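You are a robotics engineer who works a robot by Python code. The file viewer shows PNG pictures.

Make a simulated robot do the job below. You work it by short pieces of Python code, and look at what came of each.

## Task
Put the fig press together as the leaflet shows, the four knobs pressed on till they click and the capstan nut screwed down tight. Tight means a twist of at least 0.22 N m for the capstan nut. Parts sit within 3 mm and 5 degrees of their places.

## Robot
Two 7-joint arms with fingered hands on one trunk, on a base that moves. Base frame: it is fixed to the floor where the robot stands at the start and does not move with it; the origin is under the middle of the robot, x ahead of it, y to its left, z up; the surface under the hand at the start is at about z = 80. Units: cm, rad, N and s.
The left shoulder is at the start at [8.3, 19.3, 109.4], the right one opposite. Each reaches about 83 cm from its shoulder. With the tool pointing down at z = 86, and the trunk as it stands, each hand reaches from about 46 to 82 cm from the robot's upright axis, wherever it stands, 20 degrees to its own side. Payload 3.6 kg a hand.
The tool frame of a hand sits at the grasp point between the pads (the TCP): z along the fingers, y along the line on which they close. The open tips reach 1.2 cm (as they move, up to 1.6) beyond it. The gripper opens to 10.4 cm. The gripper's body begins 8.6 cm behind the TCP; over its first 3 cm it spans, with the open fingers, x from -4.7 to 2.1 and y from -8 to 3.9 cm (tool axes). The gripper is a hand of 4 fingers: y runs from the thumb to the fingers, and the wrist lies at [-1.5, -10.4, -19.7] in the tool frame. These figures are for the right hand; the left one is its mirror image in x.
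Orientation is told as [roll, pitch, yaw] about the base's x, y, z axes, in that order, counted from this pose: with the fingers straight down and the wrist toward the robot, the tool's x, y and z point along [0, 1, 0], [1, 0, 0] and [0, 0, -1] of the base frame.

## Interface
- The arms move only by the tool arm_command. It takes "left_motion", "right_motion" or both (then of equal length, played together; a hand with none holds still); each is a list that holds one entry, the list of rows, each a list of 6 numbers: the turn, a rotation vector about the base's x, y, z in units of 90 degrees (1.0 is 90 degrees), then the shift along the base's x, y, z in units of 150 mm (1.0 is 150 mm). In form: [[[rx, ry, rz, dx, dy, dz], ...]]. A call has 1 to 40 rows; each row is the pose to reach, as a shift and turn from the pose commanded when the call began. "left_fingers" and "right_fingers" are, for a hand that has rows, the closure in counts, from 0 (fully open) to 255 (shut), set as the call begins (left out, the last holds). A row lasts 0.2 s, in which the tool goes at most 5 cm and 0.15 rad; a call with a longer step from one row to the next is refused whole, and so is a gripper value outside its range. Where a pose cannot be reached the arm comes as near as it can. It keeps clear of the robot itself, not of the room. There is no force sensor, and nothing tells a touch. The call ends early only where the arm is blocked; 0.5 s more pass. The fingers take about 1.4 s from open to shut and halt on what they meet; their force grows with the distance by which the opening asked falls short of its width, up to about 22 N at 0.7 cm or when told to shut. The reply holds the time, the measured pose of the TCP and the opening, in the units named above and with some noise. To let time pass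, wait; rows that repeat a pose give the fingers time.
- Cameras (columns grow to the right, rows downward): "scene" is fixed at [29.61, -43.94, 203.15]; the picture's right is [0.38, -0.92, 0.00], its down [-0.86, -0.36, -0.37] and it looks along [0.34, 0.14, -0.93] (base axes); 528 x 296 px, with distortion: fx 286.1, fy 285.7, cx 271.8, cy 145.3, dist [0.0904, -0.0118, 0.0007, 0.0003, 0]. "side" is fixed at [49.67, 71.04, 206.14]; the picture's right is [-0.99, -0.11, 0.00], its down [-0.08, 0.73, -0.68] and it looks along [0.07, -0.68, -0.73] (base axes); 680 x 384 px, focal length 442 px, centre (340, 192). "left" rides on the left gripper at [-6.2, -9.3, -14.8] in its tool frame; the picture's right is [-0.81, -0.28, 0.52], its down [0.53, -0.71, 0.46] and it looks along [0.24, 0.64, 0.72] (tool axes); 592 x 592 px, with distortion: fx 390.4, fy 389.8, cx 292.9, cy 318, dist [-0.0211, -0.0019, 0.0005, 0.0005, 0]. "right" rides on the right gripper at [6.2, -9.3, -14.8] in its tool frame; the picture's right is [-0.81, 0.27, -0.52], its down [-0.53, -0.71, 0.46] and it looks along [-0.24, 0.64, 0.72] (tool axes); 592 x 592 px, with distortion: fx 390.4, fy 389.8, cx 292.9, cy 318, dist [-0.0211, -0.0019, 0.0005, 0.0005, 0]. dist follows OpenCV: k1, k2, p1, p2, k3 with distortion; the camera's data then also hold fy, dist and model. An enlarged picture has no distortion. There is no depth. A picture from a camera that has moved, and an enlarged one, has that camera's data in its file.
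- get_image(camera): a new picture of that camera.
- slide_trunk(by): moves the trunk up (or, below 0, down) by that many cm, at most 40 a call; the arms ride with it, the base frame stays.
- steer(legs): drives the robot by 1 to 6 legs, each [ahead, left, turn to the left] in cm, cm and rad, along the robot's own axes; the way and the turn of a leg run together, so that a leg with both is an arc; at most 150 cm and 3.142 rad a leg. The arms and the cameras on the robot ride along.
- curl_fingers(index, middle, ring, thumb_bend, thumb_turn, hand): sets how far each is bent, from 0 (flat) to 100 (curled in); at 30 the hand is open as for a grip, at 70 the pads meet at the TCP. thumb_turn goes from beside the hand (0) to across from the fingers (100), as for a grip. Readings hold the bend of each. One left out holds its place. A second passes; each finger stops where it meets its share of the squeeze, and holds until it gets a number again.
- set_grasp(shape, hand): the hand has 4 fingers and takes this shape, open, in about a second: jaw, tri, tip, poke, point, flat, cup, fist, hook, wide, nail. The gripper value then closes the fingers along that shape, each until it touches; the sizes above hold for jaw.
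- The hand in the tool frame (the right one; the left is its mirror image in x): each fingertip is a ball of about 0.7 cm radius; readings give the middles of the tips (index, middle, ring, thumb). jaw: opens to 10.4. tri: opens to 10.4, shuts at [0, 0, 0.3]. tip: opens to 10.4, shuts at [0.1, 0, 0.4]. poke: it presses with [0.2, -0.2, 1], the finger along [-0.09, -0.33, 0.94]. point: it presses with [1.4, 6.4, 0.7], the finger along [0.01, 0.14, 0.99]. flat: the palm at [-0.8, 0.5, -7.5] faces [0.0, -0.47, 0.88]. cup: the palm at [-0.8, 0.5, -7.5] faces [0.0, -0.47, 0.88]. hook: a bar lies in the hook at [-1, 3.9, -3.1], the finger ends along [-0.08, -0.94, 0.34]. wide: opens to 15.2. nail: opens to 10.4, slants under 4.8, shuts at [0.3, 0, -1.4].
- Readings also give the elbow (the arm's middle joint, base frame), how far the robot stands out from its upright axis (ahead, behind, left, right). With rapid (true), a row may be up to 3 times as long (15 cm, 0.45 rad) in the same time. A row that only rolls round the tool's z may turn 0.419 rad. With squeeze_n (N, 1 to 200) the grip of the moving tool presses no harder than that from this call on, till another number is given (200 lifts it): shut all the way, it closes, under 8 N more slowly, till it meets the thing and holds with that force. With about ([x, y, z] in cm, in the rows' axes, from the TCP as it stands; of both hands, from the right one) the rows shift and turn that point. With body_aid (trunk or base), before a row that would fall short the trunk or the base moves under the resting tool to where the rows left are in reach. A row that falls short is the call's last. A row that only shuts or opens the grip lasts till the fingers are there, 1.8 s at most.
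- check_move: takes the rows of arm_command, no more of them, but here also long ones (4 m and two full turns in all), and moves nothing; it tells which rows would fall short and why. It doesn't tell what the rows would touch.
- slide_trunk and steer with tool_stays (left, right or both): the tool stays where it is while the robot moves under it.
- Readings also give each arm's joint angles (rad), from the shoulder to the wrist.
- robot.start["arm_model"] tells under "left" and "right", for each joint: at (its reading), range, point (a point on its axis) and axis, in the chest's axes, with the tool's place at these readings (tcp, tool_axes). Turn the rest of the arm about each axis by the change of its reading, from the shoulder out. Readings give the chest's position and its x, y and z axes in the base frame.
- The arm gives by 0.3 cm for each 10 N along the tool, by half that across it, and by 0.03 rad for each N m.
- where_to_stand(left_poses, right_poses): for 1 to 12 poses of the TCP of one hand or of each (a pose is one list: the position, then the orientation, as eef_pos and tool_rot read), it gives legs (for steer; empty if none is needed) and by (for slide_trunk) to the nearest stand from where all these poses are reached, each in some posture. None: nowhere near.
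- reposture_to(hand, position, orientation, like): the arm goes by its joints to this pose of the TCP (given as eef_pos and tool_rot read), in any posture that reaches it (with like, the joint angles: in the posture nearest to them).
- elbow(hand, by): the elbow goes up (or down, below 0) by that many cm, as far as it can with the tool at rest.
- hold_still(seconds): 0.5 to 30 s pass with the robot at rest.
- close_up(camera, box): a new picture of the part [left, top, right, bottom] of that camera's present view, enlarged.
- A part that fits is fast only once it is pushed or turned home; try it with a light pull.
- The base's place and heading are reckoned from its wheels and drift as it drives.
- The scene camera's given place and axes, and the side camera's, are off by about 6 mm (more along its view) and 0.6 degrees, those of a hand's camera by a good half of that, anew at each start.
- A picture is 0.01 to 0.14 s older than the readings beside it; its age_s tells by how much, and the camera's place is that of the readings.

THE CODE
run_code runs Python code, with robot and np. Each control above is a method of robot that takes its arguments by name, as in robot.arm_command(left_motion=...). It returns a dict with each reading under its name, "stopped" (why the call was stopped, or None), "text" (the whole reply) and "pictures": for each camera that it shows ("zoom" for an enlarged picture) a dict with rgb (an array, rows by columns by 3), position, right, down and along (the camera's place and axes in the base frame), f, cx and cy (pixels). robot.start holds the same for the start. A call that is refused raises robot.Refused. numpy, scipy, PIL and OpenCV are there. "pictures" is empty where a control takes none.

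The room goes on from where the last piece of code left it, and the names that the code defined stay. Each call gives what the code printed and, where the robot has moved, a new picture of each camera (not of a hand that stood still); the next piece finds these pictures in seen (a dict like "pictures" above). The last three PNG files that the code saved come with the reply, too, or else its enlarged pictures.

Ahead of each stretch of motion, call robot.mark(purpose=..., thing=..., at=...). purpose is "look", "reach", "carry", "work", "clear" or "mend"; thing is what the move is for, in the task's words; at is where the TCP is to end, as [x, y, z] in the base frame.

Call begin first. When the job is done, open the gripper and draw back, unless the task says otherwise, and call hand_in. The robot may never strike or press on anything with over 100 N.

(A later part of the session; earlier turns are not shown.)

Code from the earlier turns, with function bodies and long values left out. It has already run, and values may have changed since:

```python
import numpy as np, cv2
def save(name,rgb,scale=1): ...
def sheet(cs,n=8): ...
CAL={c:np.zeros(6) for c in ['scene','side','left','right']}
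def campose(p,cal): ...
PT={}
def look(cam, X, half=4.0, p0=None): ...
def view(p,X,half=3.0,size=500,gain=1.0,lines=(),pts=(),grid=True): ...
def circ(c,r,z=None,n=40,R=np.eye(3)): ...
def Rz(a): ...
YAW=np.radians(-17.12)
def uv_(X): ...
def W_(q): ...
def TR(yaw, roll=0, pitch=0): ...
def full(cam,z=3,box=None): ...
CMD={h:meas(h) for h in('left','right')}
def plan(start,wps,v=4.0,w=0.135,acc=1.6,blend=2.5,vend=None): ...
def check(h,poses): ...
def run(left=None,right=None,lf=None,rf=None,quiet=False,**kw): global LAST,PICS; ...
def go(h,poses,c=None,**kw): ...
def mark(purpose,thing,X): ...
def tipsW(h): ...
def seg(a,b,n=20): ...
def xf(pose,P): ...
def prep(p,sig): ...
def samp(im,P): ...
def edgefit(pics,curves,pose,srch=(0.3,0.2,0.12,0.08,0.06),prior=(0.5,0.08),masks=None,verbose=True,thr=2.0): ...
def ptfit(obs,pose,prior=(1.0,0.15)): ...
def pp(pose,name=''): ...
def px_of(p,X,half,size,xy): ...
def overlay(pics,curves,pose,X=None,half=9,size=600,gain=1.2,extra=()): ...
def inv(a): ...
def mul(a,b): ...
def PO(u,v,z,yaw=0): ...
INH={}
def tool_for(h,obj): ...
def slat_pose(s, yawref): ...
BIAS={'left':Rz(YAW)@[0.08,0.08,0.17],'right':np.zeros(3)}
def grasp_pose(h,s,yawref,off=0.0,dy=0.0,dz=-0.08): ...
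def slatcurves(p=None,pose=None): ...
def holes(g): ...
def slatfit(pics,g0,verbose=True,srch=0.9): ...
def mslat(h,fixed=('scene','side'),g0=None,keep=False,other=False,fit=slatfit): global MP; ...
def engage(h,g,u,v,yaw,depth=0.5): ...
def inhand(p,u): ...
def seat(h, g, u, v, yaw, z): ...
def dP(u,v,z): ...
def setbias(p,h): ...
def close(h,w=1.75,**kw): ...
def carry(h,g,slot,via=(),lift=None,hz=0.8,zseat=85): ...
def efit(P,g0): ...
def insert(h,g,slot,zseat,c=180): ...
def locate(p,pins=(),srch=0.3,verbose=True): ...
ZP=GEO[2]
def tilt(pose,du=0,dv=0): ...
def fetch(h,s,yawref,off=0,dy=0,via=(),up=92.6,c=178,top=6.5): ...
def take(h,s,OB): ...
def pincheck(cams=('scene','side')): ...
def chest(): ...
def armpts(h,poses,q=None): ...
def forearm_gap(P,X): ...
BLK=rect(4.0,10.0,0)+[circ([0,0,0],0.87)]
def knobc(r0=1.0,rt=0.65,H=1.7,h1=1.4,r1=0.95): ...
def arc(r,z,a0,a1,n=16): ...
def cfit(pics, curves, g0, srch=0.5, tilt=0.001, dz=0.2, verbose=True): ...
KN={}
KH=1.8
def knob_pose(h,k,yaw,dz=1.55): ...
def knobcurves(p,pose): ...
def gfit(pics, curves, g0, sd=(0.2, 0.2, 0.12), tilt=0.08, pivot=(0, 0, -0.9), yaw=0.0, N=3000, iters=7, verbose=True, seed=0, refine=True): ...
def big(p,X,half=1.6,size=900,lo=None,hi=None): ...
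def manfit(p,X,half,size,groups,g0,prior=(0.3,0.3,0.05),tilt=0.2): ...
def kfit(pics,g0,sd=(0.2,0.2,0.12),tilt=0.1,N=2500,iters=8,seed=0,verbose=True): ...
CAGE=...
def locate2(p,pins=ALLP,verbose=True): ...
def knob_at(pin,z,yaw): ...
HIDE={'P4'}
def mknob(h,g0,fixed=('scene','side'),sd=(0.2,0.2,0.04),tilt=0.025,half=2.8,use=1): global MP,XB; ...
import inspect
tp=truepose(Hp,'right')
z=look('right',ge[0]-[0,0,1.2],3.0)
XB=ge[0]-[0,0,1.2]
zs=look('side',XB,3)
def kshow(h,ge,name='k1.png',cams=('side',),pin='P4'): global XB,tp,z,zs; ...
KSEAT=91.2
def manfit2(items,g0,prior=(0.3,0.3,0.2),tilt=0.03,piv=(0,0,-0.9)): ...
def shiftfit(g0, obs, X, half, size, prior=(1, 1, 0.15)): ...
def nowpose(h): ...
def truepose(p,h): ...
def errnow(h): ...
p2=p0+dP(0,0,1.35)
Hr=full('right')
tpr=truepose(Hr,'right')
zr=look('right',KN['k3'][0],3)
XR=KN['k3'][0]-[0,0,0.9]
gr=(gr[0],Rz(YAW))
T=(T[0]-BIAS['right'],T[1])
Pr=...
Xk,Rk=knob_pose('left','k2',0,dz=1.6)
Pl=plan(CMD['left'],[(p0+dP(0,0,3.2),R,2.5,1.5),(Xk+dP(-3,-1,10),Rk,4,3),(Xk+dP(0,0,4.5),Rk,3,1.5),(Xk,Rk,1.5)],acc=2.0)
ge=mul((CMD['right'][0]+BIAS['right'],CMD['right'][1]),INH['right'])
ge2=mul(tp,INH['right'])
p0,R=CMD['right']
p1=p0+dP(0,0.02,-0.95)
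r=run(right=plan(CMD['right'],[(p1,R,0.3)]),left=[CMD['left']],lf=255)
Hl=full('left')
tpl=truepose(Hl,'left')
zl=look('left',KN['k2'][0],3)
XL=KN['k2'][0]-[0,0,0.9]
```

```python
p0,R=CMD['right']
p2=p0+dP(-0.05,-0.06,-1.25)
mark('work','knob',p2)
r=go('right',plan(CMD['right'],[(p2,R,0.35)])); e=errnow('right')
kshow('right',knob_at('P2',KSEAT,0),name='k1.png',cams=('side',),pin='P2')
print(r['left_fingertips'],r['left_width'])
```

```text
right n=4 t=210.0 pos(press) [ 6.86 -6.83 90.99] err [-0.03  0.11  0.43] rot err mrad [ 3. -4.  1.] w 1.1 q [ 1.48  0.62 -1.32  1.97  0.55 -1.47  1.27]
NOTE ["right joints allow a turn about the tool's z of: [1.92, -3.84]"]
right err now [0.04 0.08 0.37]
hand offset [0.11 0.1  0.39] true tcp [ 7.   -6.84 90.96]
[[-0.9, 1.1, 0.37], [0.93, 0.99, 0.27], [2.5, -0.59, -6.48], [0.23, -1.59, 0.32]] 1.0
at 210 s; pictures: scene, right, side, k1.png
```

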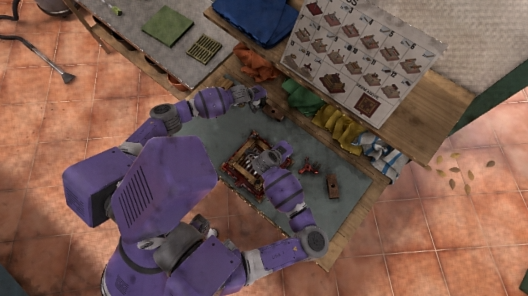

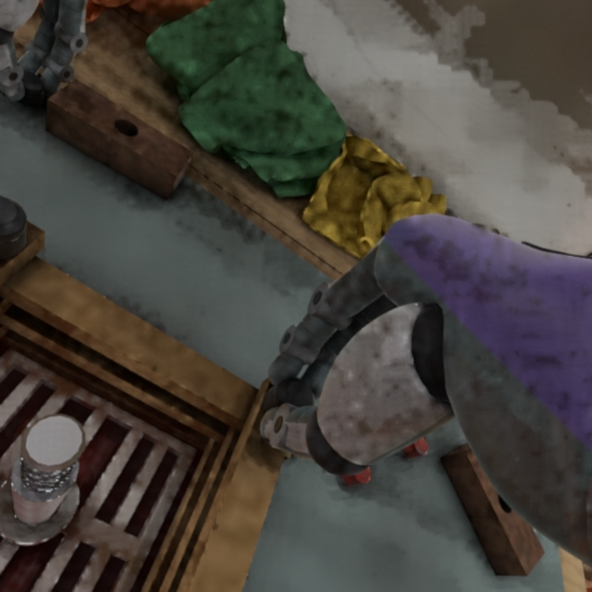

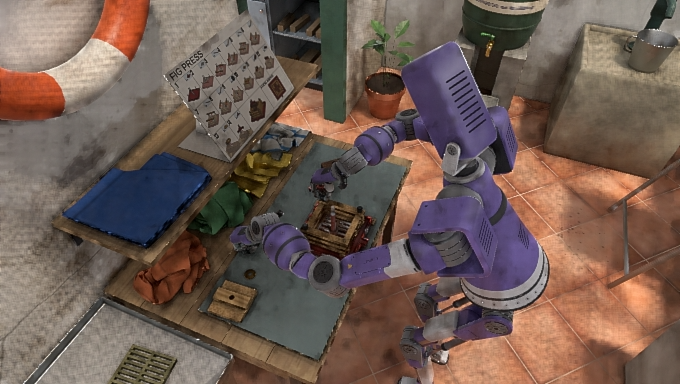

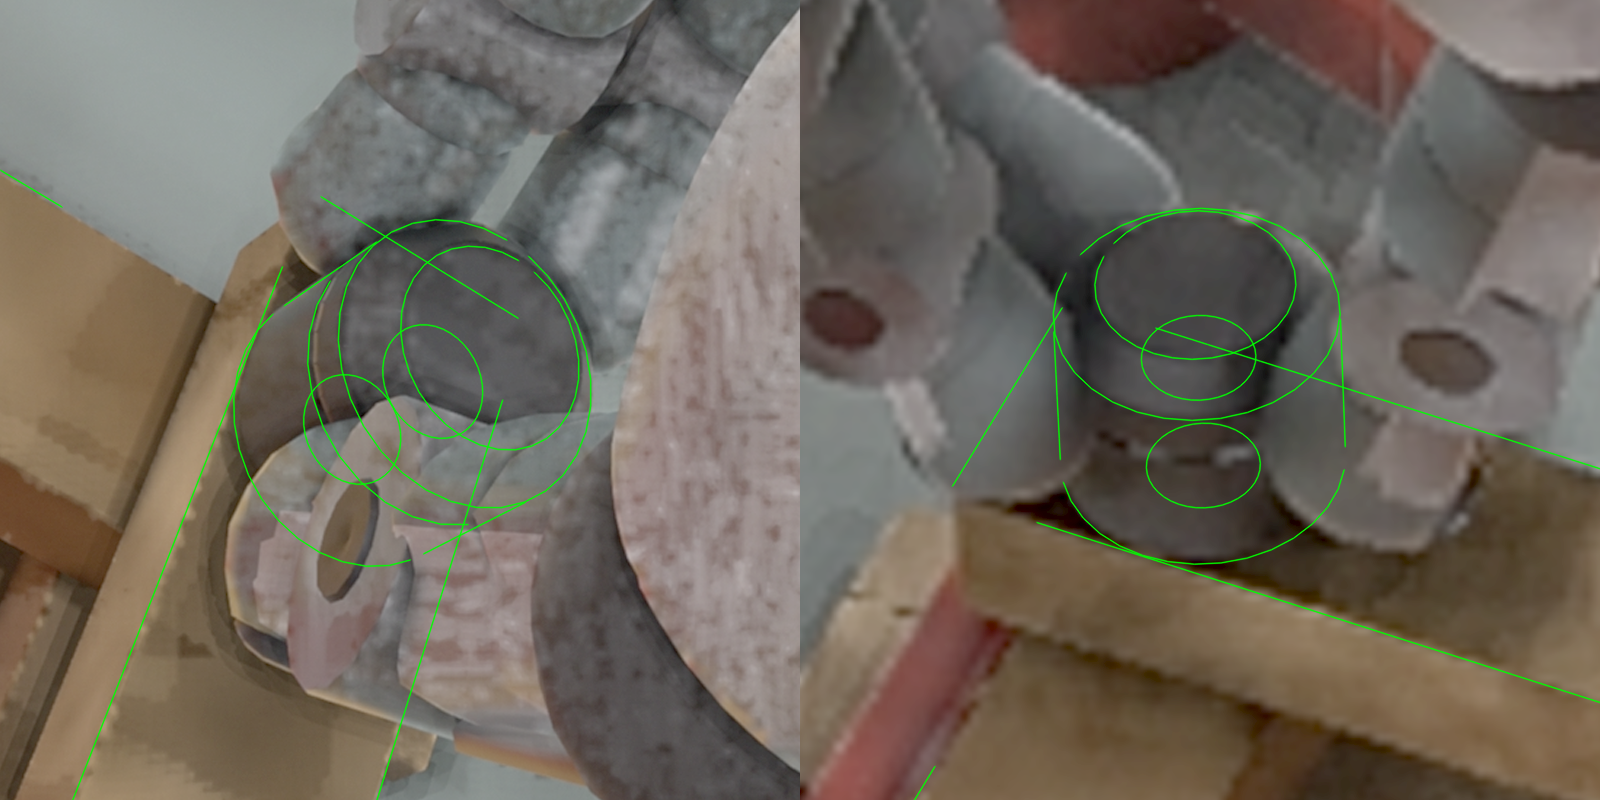

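```python
p0,R=CMD['right']
p2=p0+dP(0,0,1.6)
mark('work','knob',p2)
r=go('right',plan(CMD['right'],[(p2,R,0.35)]),c=255,squeeze_n=4); e=errnow('right')
kshow('right',knob_at('P2',KSEAT,0),name='k1.png',cams=('side',),pin='P2')
Hl=full('left'); locate2(Hl); tpl=truepose(Hl,'left'); print(uv_(tpl[0]))
zl=look('left',KN['k2'][0],3); zl['dv']=Hl.get('dv',0); XL=KN['k2'][0]-[0,0,0.9]
save('k2.png',view(zl,XL,2.4,900,1.8,grid=False,lines=[xf(KN['k2'],c) for c in knobcurves(zl,KN['k2'])]))
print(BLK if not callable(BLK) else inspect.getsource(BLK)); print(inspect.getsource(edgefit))
```

```text
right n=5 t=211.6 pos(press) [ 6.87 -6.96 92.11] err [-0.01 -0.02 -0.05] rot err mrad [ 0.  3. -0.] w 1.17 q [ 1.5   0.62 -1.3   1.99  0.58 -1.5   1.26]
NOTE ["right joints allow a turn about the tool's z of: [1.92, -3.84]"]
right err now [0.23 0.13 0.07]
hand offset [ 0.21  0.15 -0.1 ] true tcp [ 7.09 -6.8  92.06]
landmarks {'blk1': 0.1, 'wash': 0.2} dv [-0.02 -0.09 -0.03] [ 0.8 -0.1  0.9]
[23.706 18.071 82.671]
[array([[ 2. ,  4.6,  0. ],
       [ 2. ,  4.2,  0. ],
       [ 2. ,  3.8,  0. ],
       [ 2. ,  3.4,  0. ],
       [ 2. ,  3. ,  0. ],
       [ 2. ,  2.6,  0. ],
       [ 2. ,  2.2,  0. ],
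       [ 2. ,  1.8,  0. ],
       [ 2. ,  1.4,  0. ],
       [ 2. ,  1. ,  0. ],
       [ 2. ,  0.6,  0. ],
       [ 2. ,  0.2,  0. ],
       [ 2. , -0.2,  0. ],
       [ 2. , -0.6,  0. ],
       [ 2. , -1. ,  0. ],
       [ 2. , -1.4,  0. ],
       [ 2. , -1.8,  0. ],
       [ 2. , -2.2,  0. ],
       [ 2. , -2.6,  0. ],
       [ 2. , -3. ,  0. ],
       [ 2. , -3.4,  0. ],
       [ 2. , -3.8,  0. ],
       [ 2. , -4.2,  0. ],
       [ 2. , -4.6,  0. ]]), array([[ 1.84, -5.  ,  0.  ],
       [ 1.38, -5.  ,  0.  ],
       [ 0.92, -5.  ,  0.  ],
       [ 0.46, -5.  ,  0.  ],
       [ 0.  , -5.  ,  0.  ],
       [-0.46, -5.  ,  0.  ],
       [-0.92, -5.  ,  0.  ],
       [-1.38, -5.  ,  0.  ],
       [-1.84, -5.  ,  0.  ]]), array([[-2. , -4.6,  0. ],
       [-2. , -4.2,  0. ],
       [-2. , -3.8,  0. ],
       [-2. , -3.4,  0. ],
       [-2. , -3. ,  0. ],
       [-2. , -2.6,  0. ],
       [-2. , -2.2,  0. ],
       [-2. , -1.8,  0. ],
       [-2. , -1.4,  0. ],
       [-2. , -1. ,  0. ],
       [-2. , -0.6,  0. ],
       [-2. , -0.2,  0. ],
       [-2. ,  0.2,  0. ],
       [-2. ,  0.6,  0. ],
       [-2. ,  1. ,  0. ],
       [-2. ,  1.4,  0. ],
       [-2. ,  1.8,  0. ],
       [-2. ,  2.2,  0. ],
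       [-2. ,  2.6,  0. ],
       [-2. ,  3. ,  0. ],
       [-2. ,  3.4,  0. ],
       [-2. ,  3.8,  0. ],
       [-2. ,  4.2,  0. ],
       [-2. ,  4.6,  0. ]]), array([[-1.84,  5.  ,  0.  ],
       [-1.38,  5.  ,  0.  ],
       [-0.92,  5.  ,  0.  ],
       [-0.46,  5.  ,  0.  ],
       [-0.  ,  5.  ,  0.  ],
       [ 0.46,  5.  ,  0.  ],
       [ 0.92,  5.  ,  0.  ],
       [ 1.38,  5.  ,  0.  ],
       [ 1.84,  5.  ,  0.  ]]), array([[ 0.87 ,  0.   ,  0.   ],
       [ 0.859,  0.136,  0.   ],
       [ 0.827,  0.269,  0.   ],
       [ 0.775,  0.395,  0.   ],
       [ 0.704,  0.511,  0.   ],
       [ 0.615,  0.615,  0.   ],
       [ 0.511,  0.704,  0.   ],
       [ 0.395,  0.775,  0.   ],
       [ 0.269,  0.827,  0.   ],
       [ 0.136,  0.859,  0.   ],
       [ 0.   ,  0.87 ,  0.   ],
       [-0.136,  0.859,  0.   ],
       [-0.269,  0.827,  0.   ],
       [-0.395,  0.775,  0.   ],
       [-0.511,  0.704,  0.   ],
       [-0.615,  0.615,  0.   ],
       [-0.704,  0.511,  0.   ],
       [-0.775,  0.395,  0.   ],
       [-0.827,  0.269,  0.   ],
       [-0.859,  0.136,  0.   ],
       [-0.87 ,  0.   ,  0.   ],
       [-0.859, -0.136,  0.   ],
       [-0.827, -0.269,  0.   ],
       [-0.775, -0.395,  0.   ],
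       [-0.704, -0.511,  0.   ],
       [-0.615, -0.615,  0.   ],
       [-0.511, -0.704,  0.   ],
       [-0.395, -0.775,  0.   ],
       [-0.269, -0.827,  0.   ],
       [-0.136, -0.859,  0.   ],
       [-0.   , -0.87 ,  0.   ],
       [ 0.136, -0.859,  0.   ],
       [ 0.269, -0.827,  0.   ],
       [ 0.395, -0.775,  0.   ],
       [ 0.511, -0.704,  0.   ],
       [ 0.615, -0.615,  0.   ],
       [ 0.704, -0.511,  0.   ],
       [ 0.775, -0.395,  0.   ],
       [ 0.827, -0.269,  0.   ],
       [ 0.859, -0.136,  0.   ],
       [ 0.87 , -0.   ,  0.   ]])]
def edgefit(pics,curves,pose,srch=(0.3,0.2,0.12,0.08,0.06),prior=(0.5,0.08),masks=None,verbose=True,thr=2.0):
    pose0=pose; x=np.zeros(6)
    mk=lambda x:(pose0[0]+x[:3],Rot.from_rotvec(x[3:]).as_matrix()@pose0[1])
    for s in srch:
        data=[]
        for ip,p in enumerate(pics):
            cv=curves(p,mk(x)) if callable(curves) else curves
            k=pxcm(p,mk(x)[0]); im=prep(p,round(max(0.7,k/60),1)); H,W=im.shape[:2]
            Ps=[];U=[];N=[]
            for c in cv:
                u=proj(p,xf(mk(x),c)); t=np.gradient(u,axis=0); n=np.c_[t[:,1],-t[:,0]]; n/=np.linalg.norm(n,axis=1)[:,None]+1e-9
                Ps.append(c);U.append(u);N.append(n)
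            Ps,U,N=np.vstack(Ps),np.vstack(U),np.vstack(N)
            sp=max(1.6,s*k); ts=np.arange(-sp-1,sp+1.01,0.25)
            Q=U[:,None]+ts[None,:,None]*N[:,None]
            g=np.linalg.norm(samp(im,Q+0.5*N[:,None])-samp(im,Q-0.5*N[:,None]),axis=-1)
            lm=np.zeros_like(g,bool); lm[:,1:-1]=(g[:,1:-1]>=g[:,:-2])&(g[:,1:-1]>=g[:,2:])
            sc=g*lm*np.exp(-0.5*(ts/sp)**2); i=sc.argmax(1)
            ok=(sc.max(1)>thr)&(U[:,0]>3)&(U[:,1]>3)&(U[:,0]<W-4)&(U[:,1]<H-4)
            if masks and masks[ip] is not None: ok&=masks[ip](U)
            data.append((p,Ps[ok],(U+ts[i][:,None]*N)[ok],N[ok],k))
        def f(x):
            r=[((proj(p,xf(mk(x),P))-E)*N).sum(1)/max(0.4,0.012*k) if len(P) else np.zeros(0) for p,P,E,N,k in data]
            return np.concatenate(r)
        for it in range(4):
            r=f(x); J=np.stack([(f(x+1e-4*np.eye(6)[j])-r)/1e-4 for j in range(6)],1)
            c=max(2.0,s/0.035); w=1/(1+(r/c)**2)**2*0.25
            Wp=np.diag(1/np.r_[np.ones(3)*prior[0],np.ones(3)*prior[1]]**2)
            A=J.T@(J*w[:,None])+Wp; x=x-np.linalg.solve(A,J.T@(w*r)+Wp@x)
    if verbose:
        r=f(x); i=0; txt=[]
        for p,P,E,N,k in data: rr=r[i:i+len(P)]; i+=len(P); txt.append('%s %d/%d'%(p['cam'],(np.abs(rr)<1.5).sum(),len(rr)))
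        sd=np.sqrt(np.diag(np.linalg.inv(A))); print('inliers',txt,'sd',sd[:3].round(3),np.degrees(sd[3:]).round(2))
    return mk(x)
at 212 s; pictures: scene, right, side, k1.png, k2.png
```

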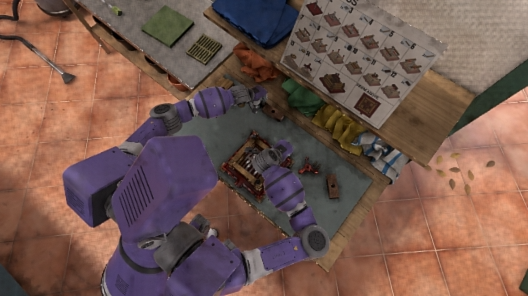

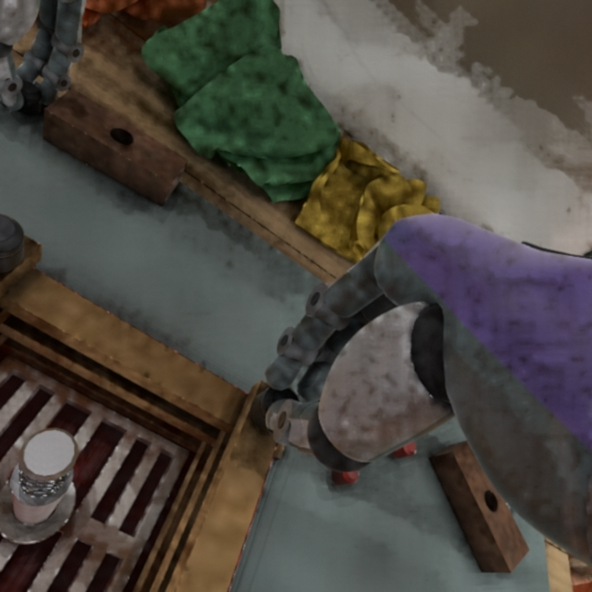

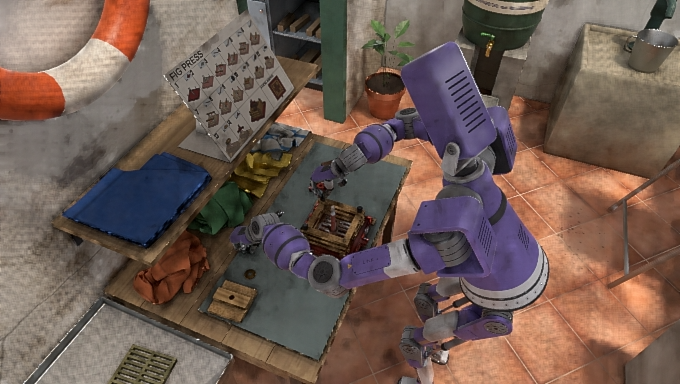

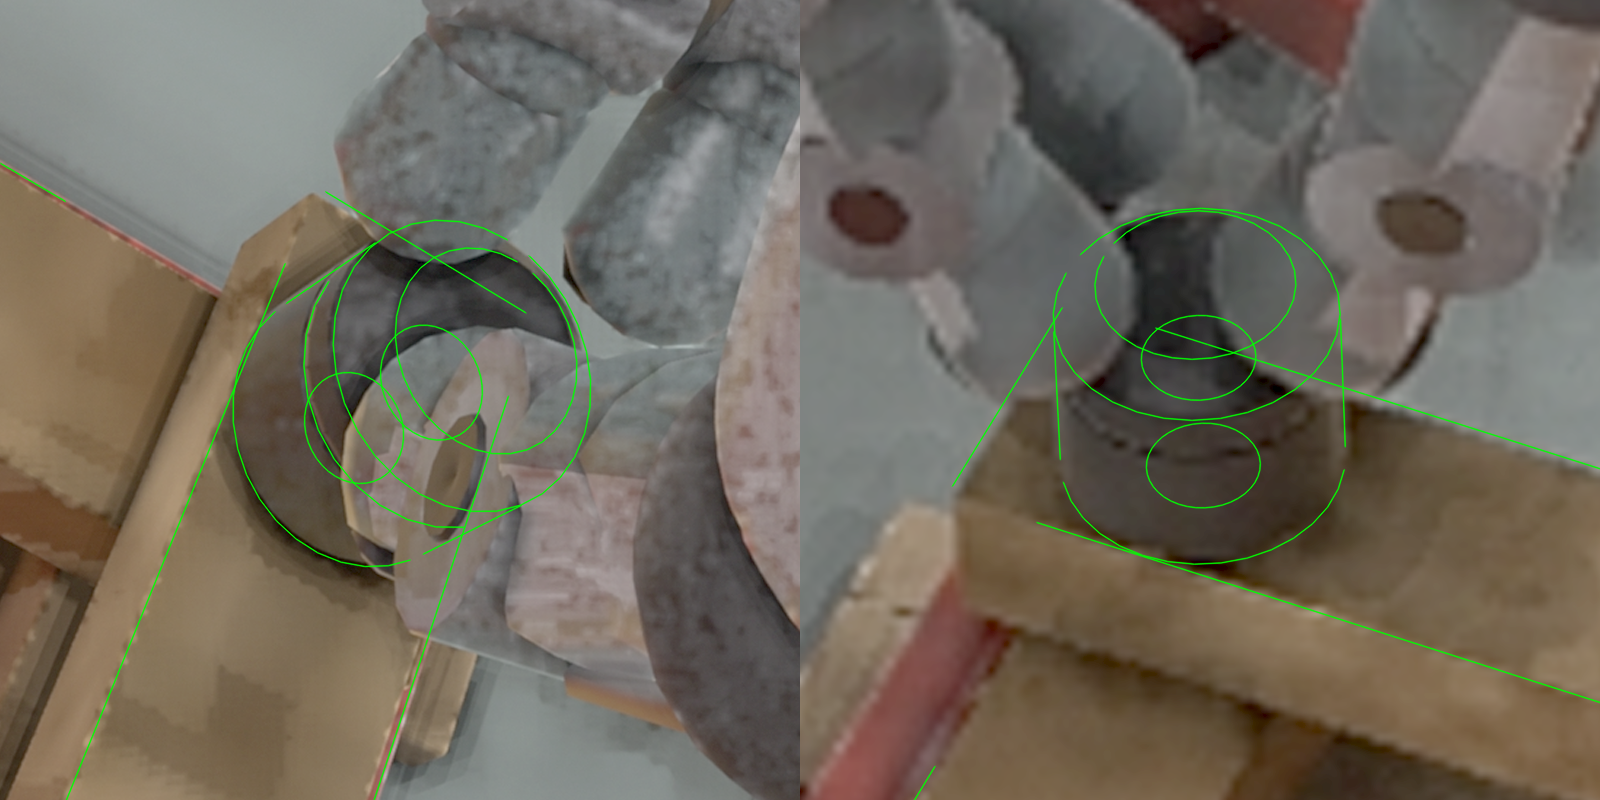

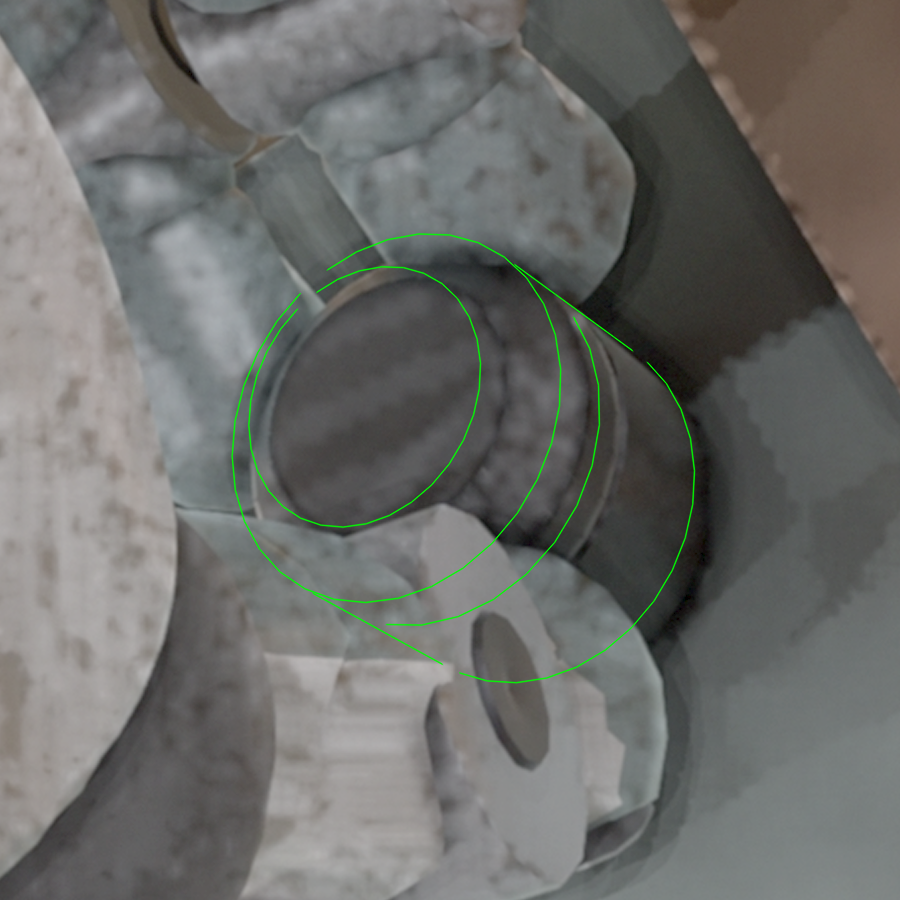

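```python
def blkcurves(w=4.2,l=10.0,hh=2.8):
    def cv(p,pose):
        C=pose[1].T@(campose(p,CAL[p['cam']]+p.get('dv',0))[0]-pose[0]); a,b=w/2,l/2
        out=[seg([a,b-.3,0],[a,-b+.3,0],24),seg([-a,b-.3,0],[-a,-b+.3,0],24),seg([a-.2,b,0],[-a+.2,b,0],10),seg([a-.2,-b,0],[-a+.2,-b,0],10),circ([0,0,0],0.87,n=40)[:-1]]
        for s in(1,-1):
            if s*C[0]>a+0.05*C[2]: out.append(seg([s*a,b-.3,-hh],[s*a,-b+.3,-hh],24))
            if s*C[1]>b+0.05*C[2]: out.append(seg([a-.2,s*b,-hh],[-a+.2,s*b,-hh],10))
        return out
    return cv
BC=blkcurves()
Hr=full('right'); locate2(Hr)
g0=(PT['blk2'].copy(),Rz(YAW+np.radians(-47))); print(uv_(g0[0]))
Ps=[Hr,look('side',g0[0],8),look('scene',g0[0],8)]
gb2=edgefit(Ps,BC,g0,srch=(0.5,0.3,0.2,0.12,0.08,0.06),prior=(0.5,0.05)); pp(gb2)
save('k1.png',sheet(overlay(Ps,BC,gb2,half=7,size=640),3))
g0=(PT['blk1'].copy(),Rz(YAW+np.radians(6)))
Ps=[Hr,Hl,look('scene',g0[0],8)]
gb1=edgefit(Ps,BC,g0,srch=(0.5,0.3,0.2,0.12,0.08,0.06),prior=(0.5,0.05)); pp(gb1)
save('k2.png',sheet(overlay(Ps,BC,gb1,half=7,size=640),3))
```

```text
landmarks {'blk1': 0.6, 'blk2': 0.5, 'SP': 0.2} dv [-0.12  0.08  0.07] [ 0.3  1.  -0.3]
cage edges 68/90 dv [-0.14  0.09  0.09] [ 0.6  1.7 -0.5]
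[ 13.089 -31.084  83.944]
inliers ['right 64/125', 'side 44/101', 'scene 74/137'] sd [0.005 0.01  0.009] [0.11 0.13 0.16]
 pos [ 13.078 -31.083  83.944] yaw -46.21 up-axis lean deg (u,v) [ 3.   -2.64]
inliers ['right 70/139', 'left 67/118', 'scene 68/139'] sd [0.007 0.004 0.008] [0.13 0.11 0.11]
 pos [24.365 10.55  83.811] yaw 6.44 up-axis lean deg (u,v) [2.45 0.19]
at 212 s; pictures: k1.png, k2.png
```

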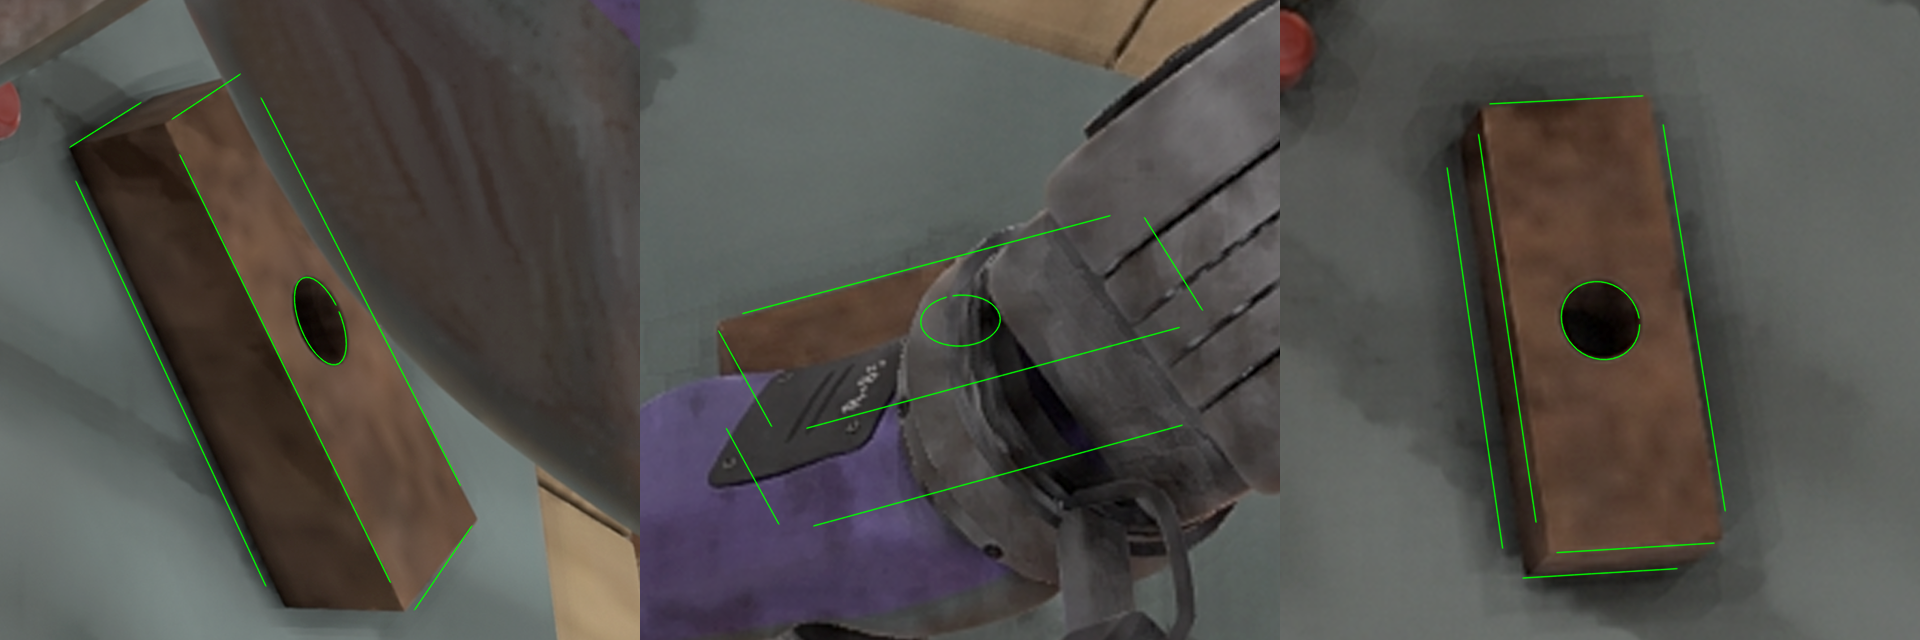

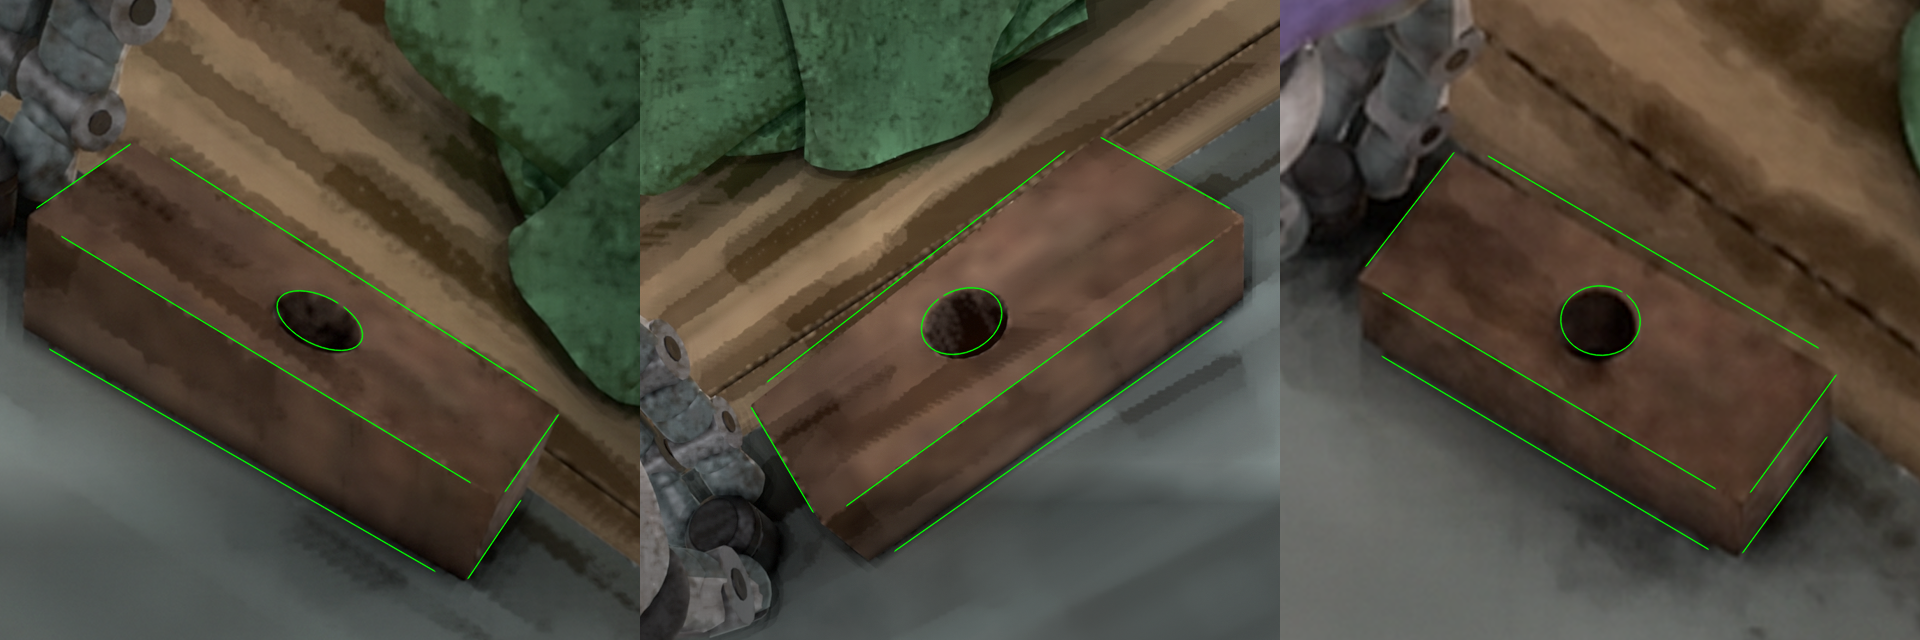

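```python
import io,contextlib
def quietfit(*a,**k):
    f=io.StringIO()
    with contextlib.redirect_stdout(f): g=edgefit(*a,**k)
    return g,f.getvalue().strip()
P2s=[Hr,look('scene',PT['blk2'],8)]; P1s=Ps
for nm,PP,yaw in(('blk2',P2s,-47),('blk1',P1s,6)):
  for w_,l_ in((3.6,10),(3.8,10),(4.0,10),(3.8,10.2),(3.8,9.8)):
    g,t=quietfit(PP,blkcurves(w_,l_),(PT[nm].copy(),Rz(YAW+np.radians(yaw))),srch=(0.3,0.2,0.12,0.08,0.06),prior=(0.3,0.02)); print(nm,w_,l_,t[:70],end=' '); pp(g)
```

```text
blk2 3.6 10 inliers ['right 85/134', 'scene 75/140'] sd [0.005 0.01  0.008] [0.14   pos [ 13.07  -31.066  83.94 ] yaw -44.73 up-axis lean deg (u,v) [-1.36  0.68]
blk2 3.8 10 inliers ['right 86/130', 'scene 118/141'] sd [0.005 0.008 0.007] [0.12  pos [ 13.084 -31.075  83.952] yaw -45.59 up-axis lean deg (u,v) [-0.21 -0.31]
blk2 4.0 10 inliers ['right 80/128', 'scene 69/140'] sd [0.005 0.01  0.009] [0.14   pos [ 13.138 -31.178  83.877] yaw -46.25 up-axis lean deg (u,v) [ 0.48 -0.82]
blk2 3.8 10.2 inliers ['right 78/112', 'scene 113/140'] sd [0.005 0.008 0.007] [0.14  pos [ 13.078 -31.073  83.955] yaw -45.89 up-axis lean deg (u,v) [ 0.01 -0.03]
blk2 3.8 9.8 inliers ['right 84/129', 'scene 112/141'] sd [0.005 0.008 0.007] [0.14  pos [ 13.075 -31.073  83.965] yaw -46.13 up-axis lean deg (u,v) [0.11 0.39]
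blk1 3.6 10 inliers ['right 88/140', 'left 40/127', 'scene 100/141'] sd [0.008 0.0  pos [24.15  10.514 83.916] yaw 6.12 up-axis lean deg (u,v) [-2.34 -0.1 ]
blk1 3.8 10 inliers ['right 94/142', 'left 96/130', 'scene 111/141'] sd [0.006 0.0  pos [24.159 10.512 83.912] yaw 6.49 up-axis lean deg (u,v) [ 0.27 -0.01]
blk1 4.0 10 inliers ['right 82/138', 'left 73/130', 'scene 83/140'] sd [0.006 0.00  pos [24.231 10.526 83.865] yaw 6.46 up-axis lean deg (u,v) [1.96 0.  ]
blk1 3.8 10.2 inliers ['right 85/137', 'left 90/125', 'scene 86/142'] sd [0.006 0.00  pos [24.154 10.513 83.919] yaw 6.74 up-axis lean deg (u,v) [ 0.32 -0.25]
blk1 3.8 9.8 inliers ['right 81/136', 'left 91/128', 'scene 90/141'] sd [0.007 0.00  pos [24.143 10.498 83.933] yaw 6.38 up-axis lean deg (u,v) [0.17 0.15]
at 212 s; pictures: 2494_zoom.png
```

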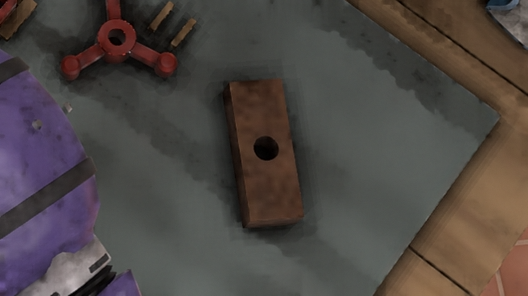

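```python
BC=blkcurves(3.8,10.0)
GB2=PO(13.08,-31.07,83.94,-45.7); GB1=PO(24.16,10.51,83.93,6.5)
gl,res=shiftfit(KN['k2'],[(zl,(20,10),2)],XL,2.4,900,prior=(1,1,0.01)); gl=(gl[0],Rz(YAW)); pp(gl)
INH['left']=mul(inv(tpl),gl); print(INH['left'][0].round(2))
T=tool_for('left',knob_at('P3',92.85,-60)); T=(T[0]-BIAS['left'],T[1])
p0,R=CMD['left']
Pl=plan(CMD['left'],[(p0+dP(-0.5,0.3,7),R,3,3),(W_([7,16,96]),TR(-22),4,5),(T[0]+dP(0.5,1.5,2.8),T[1],3.5,2.0),(T[0]+dP(0,0,1.0),T[1],2.5,0.6),(T[0],T[1],1)],acc=1.8)
Rb=TR(-45.7); Xb=GB2[0]-[0,0,0.8]-BIAS['right']
p0,R=CMD['right']
Pr=plan(CMD['right'],[(p0+dP(0,0,2.5),R,2.0,1.2),(W_([11,-22,94]),TR(-28),3.5,4),(Xb+dP(0,0,6),Rb,3,2),(Xb,Rb,1.5)],acc=1.6)
print(len(Pl),len(Pr),check('left',Pl)[:30],check('right',Pr)[:30])
mark('carry','knob',T[0])
r=run(left=Pl,right=Pr,rf=135,squeeze_n=200)
HIDE.add('P3'); errnow('right'); errnow('left')
ge=mul((CMD['left'][0]+BIAS['left'],CMD['left'][1]),INH['left'])
kshow('left',ge,cams=('side','scene'),pin='P3'); ge2=mul(tp,INH['left']); pp(ge); pp(ge2)
save('k2.png',view(z,XB,2.4,1000,1.8,grid=False))
```

```text
pos [23.709 18.009 82.974] yaw -0.00 up-axis lean deg (u,v) [0. 0.]
[-0.06  0.   -0.3 ]
15 14 every row is in reach
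left fin every row is in reach
right fi
left n=15 t=215.4 pos(press) [-7.12  7.19 92.53] err [-0.14  0.17  0.15] rot err mrad [-6.  3.  2.] w 0.81 q [ 1.32  0.97 -1.18  2.34  1.04 -1.06  0.25]
right n=15 t=215.4 pos(press) [ 13.03 -31.16  83.17] err [-0.   -0.06 -0.12] rot err mrad [2. 4. 2.] w 4.75 q [ 1.36  0.83 -1.23  1.54  0.51 -1.39  1.58]
NOTE ["left joints allow a turn about the tool's z of: [3.665, -1.222]", "right joints allow a turn about the tool's z of: [1.396, -2.269]"]
right err now [ 0.23  0.03 -0.05]
left err now [-0.09  0.1   0.19]
hand offset [-0.12  0.15  0.2 ] true tcp [-7.1   7.17 92.57]
 pos [-6.988  6.992 92.85 ] yaw -60.00 up-axis lean deg (u,v) [0. 0.]
 pos [-7.157  7.137 92.875] yaw -60.06 up-axis lean deg (u,v) [ 0.01 -0.06]
at 215 s; pictures: scene, right, left, side, k1.png, k2.png
```

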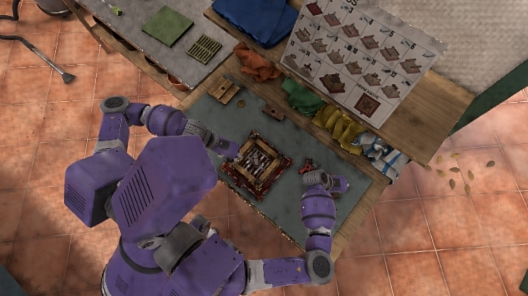

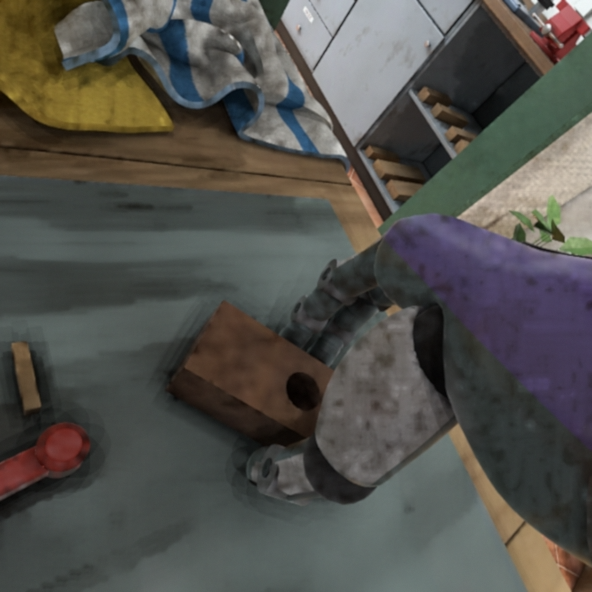

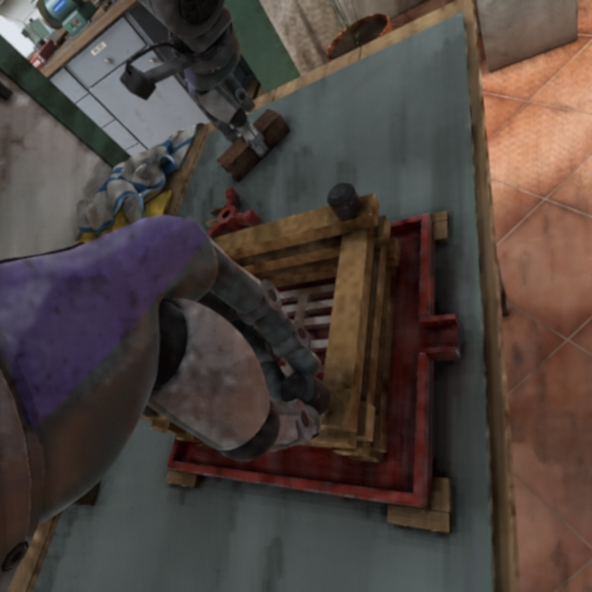

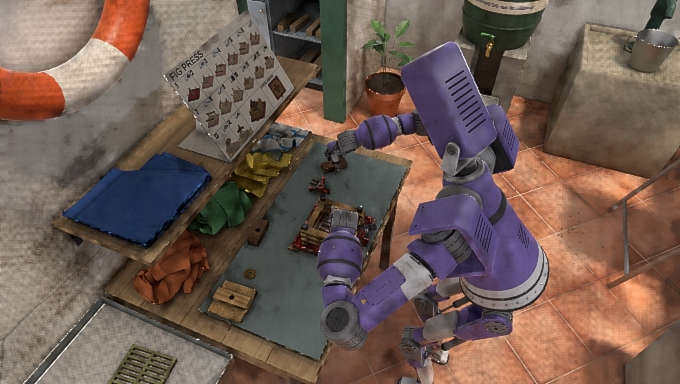

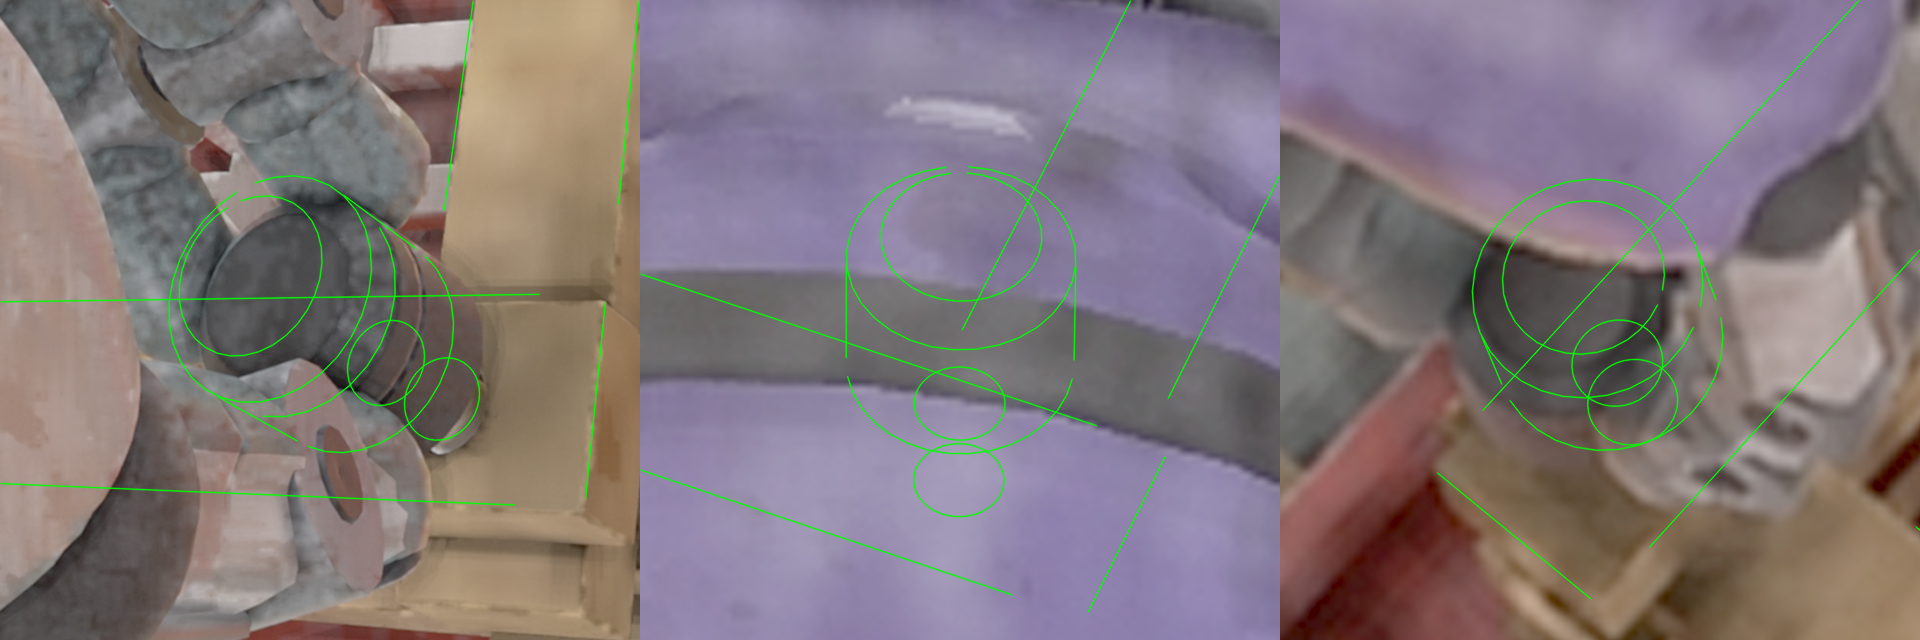

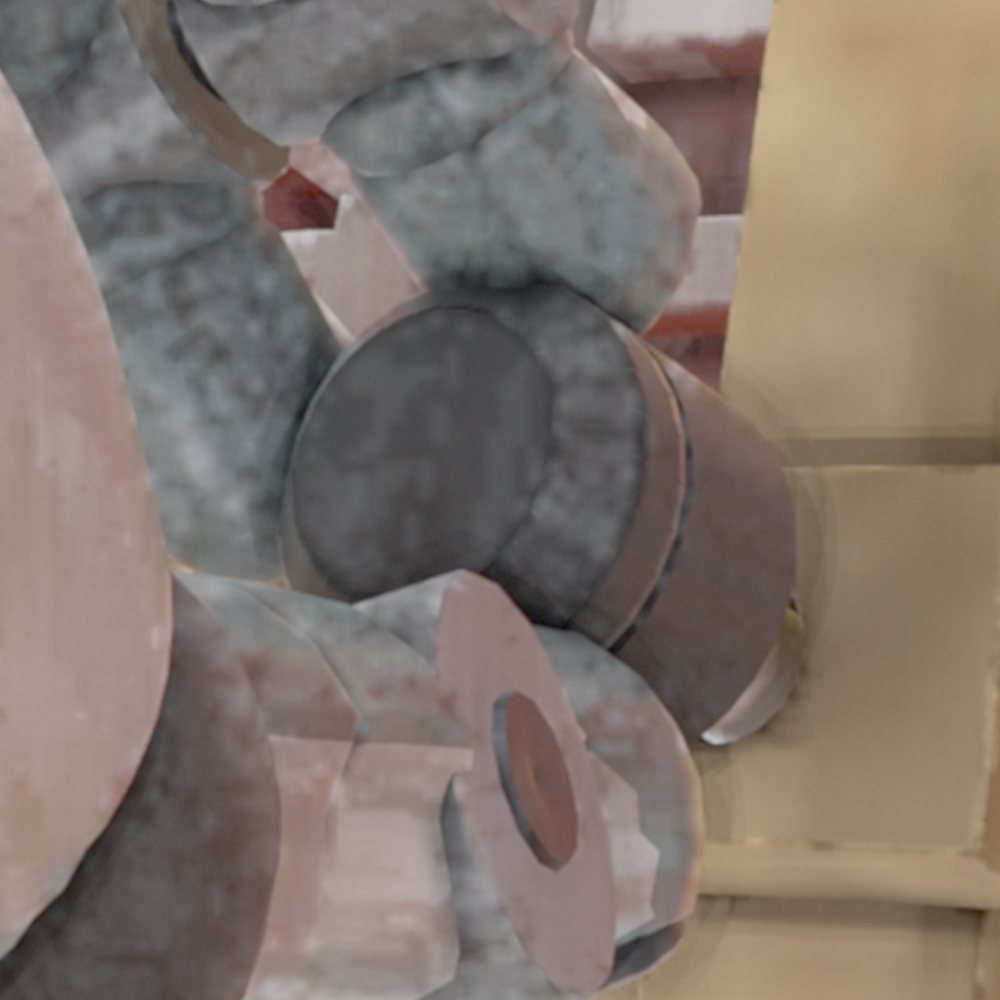

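```python
it=[(z,XB,2.4,1000,[((0.7,0.0),[(460,308),(520,338),(554,420),(535,505),(490,565),(360,602),(310,560),(293,490),(320,392),(385,328)]),((1.0,-KH),[(755,428),(785,475),(796,560),(775,645),(705,735)]),((1.0,-0.3),[(638,380),(642,470),(605,580),(284,540)])],0.015),
    (zs[1],XB,2.8,640,[((0.7,0.0),[(198,300),(225,352),(285,372),(340,347),(360,300)])],0.04)]
for sub in (it[:1],it):
    gm,res=manfit2(sub,ge2,prior=(0.3,0.3,0.15),tilt=0.05); pp(gm); print('  bottom',uv_(xf(gm,[0,0,-KH])).round(2),np.abs(res).max().round(1))
pc=[circ(np.r_[PT['P3'][:2],89.32],0.4),circ(np.r_[PT['P3'][:2],ZP],0.4)]
zr_=look('right',XB,3)
save('k1.png',np.hstack([view(p,XB,2.4,800,1.8,grid=False,lines=[xf(gm,c) for c in knobcurves(p,gm)]+pc+CAGE) for p in [z,zs[1]]]))
save('k2.png',view(zs[1],XB,2.4,800,1.8,grid=False))
```

```text
pos [-7.219  7.137 92.726] yaw -60.06 up-axis lean deg (u,v) [1.05 0.44]
  bottom [-7.25  7.12 90.93] 2.6
 pos [-7.185  7.117 92.671] yaw -60.06 up-axis lean deg (u,v) [1.11 0.32]
  bottom [-7.22  7.11 90.87] 2.2
at 215 s; pictures: k1.png, k2.png
```

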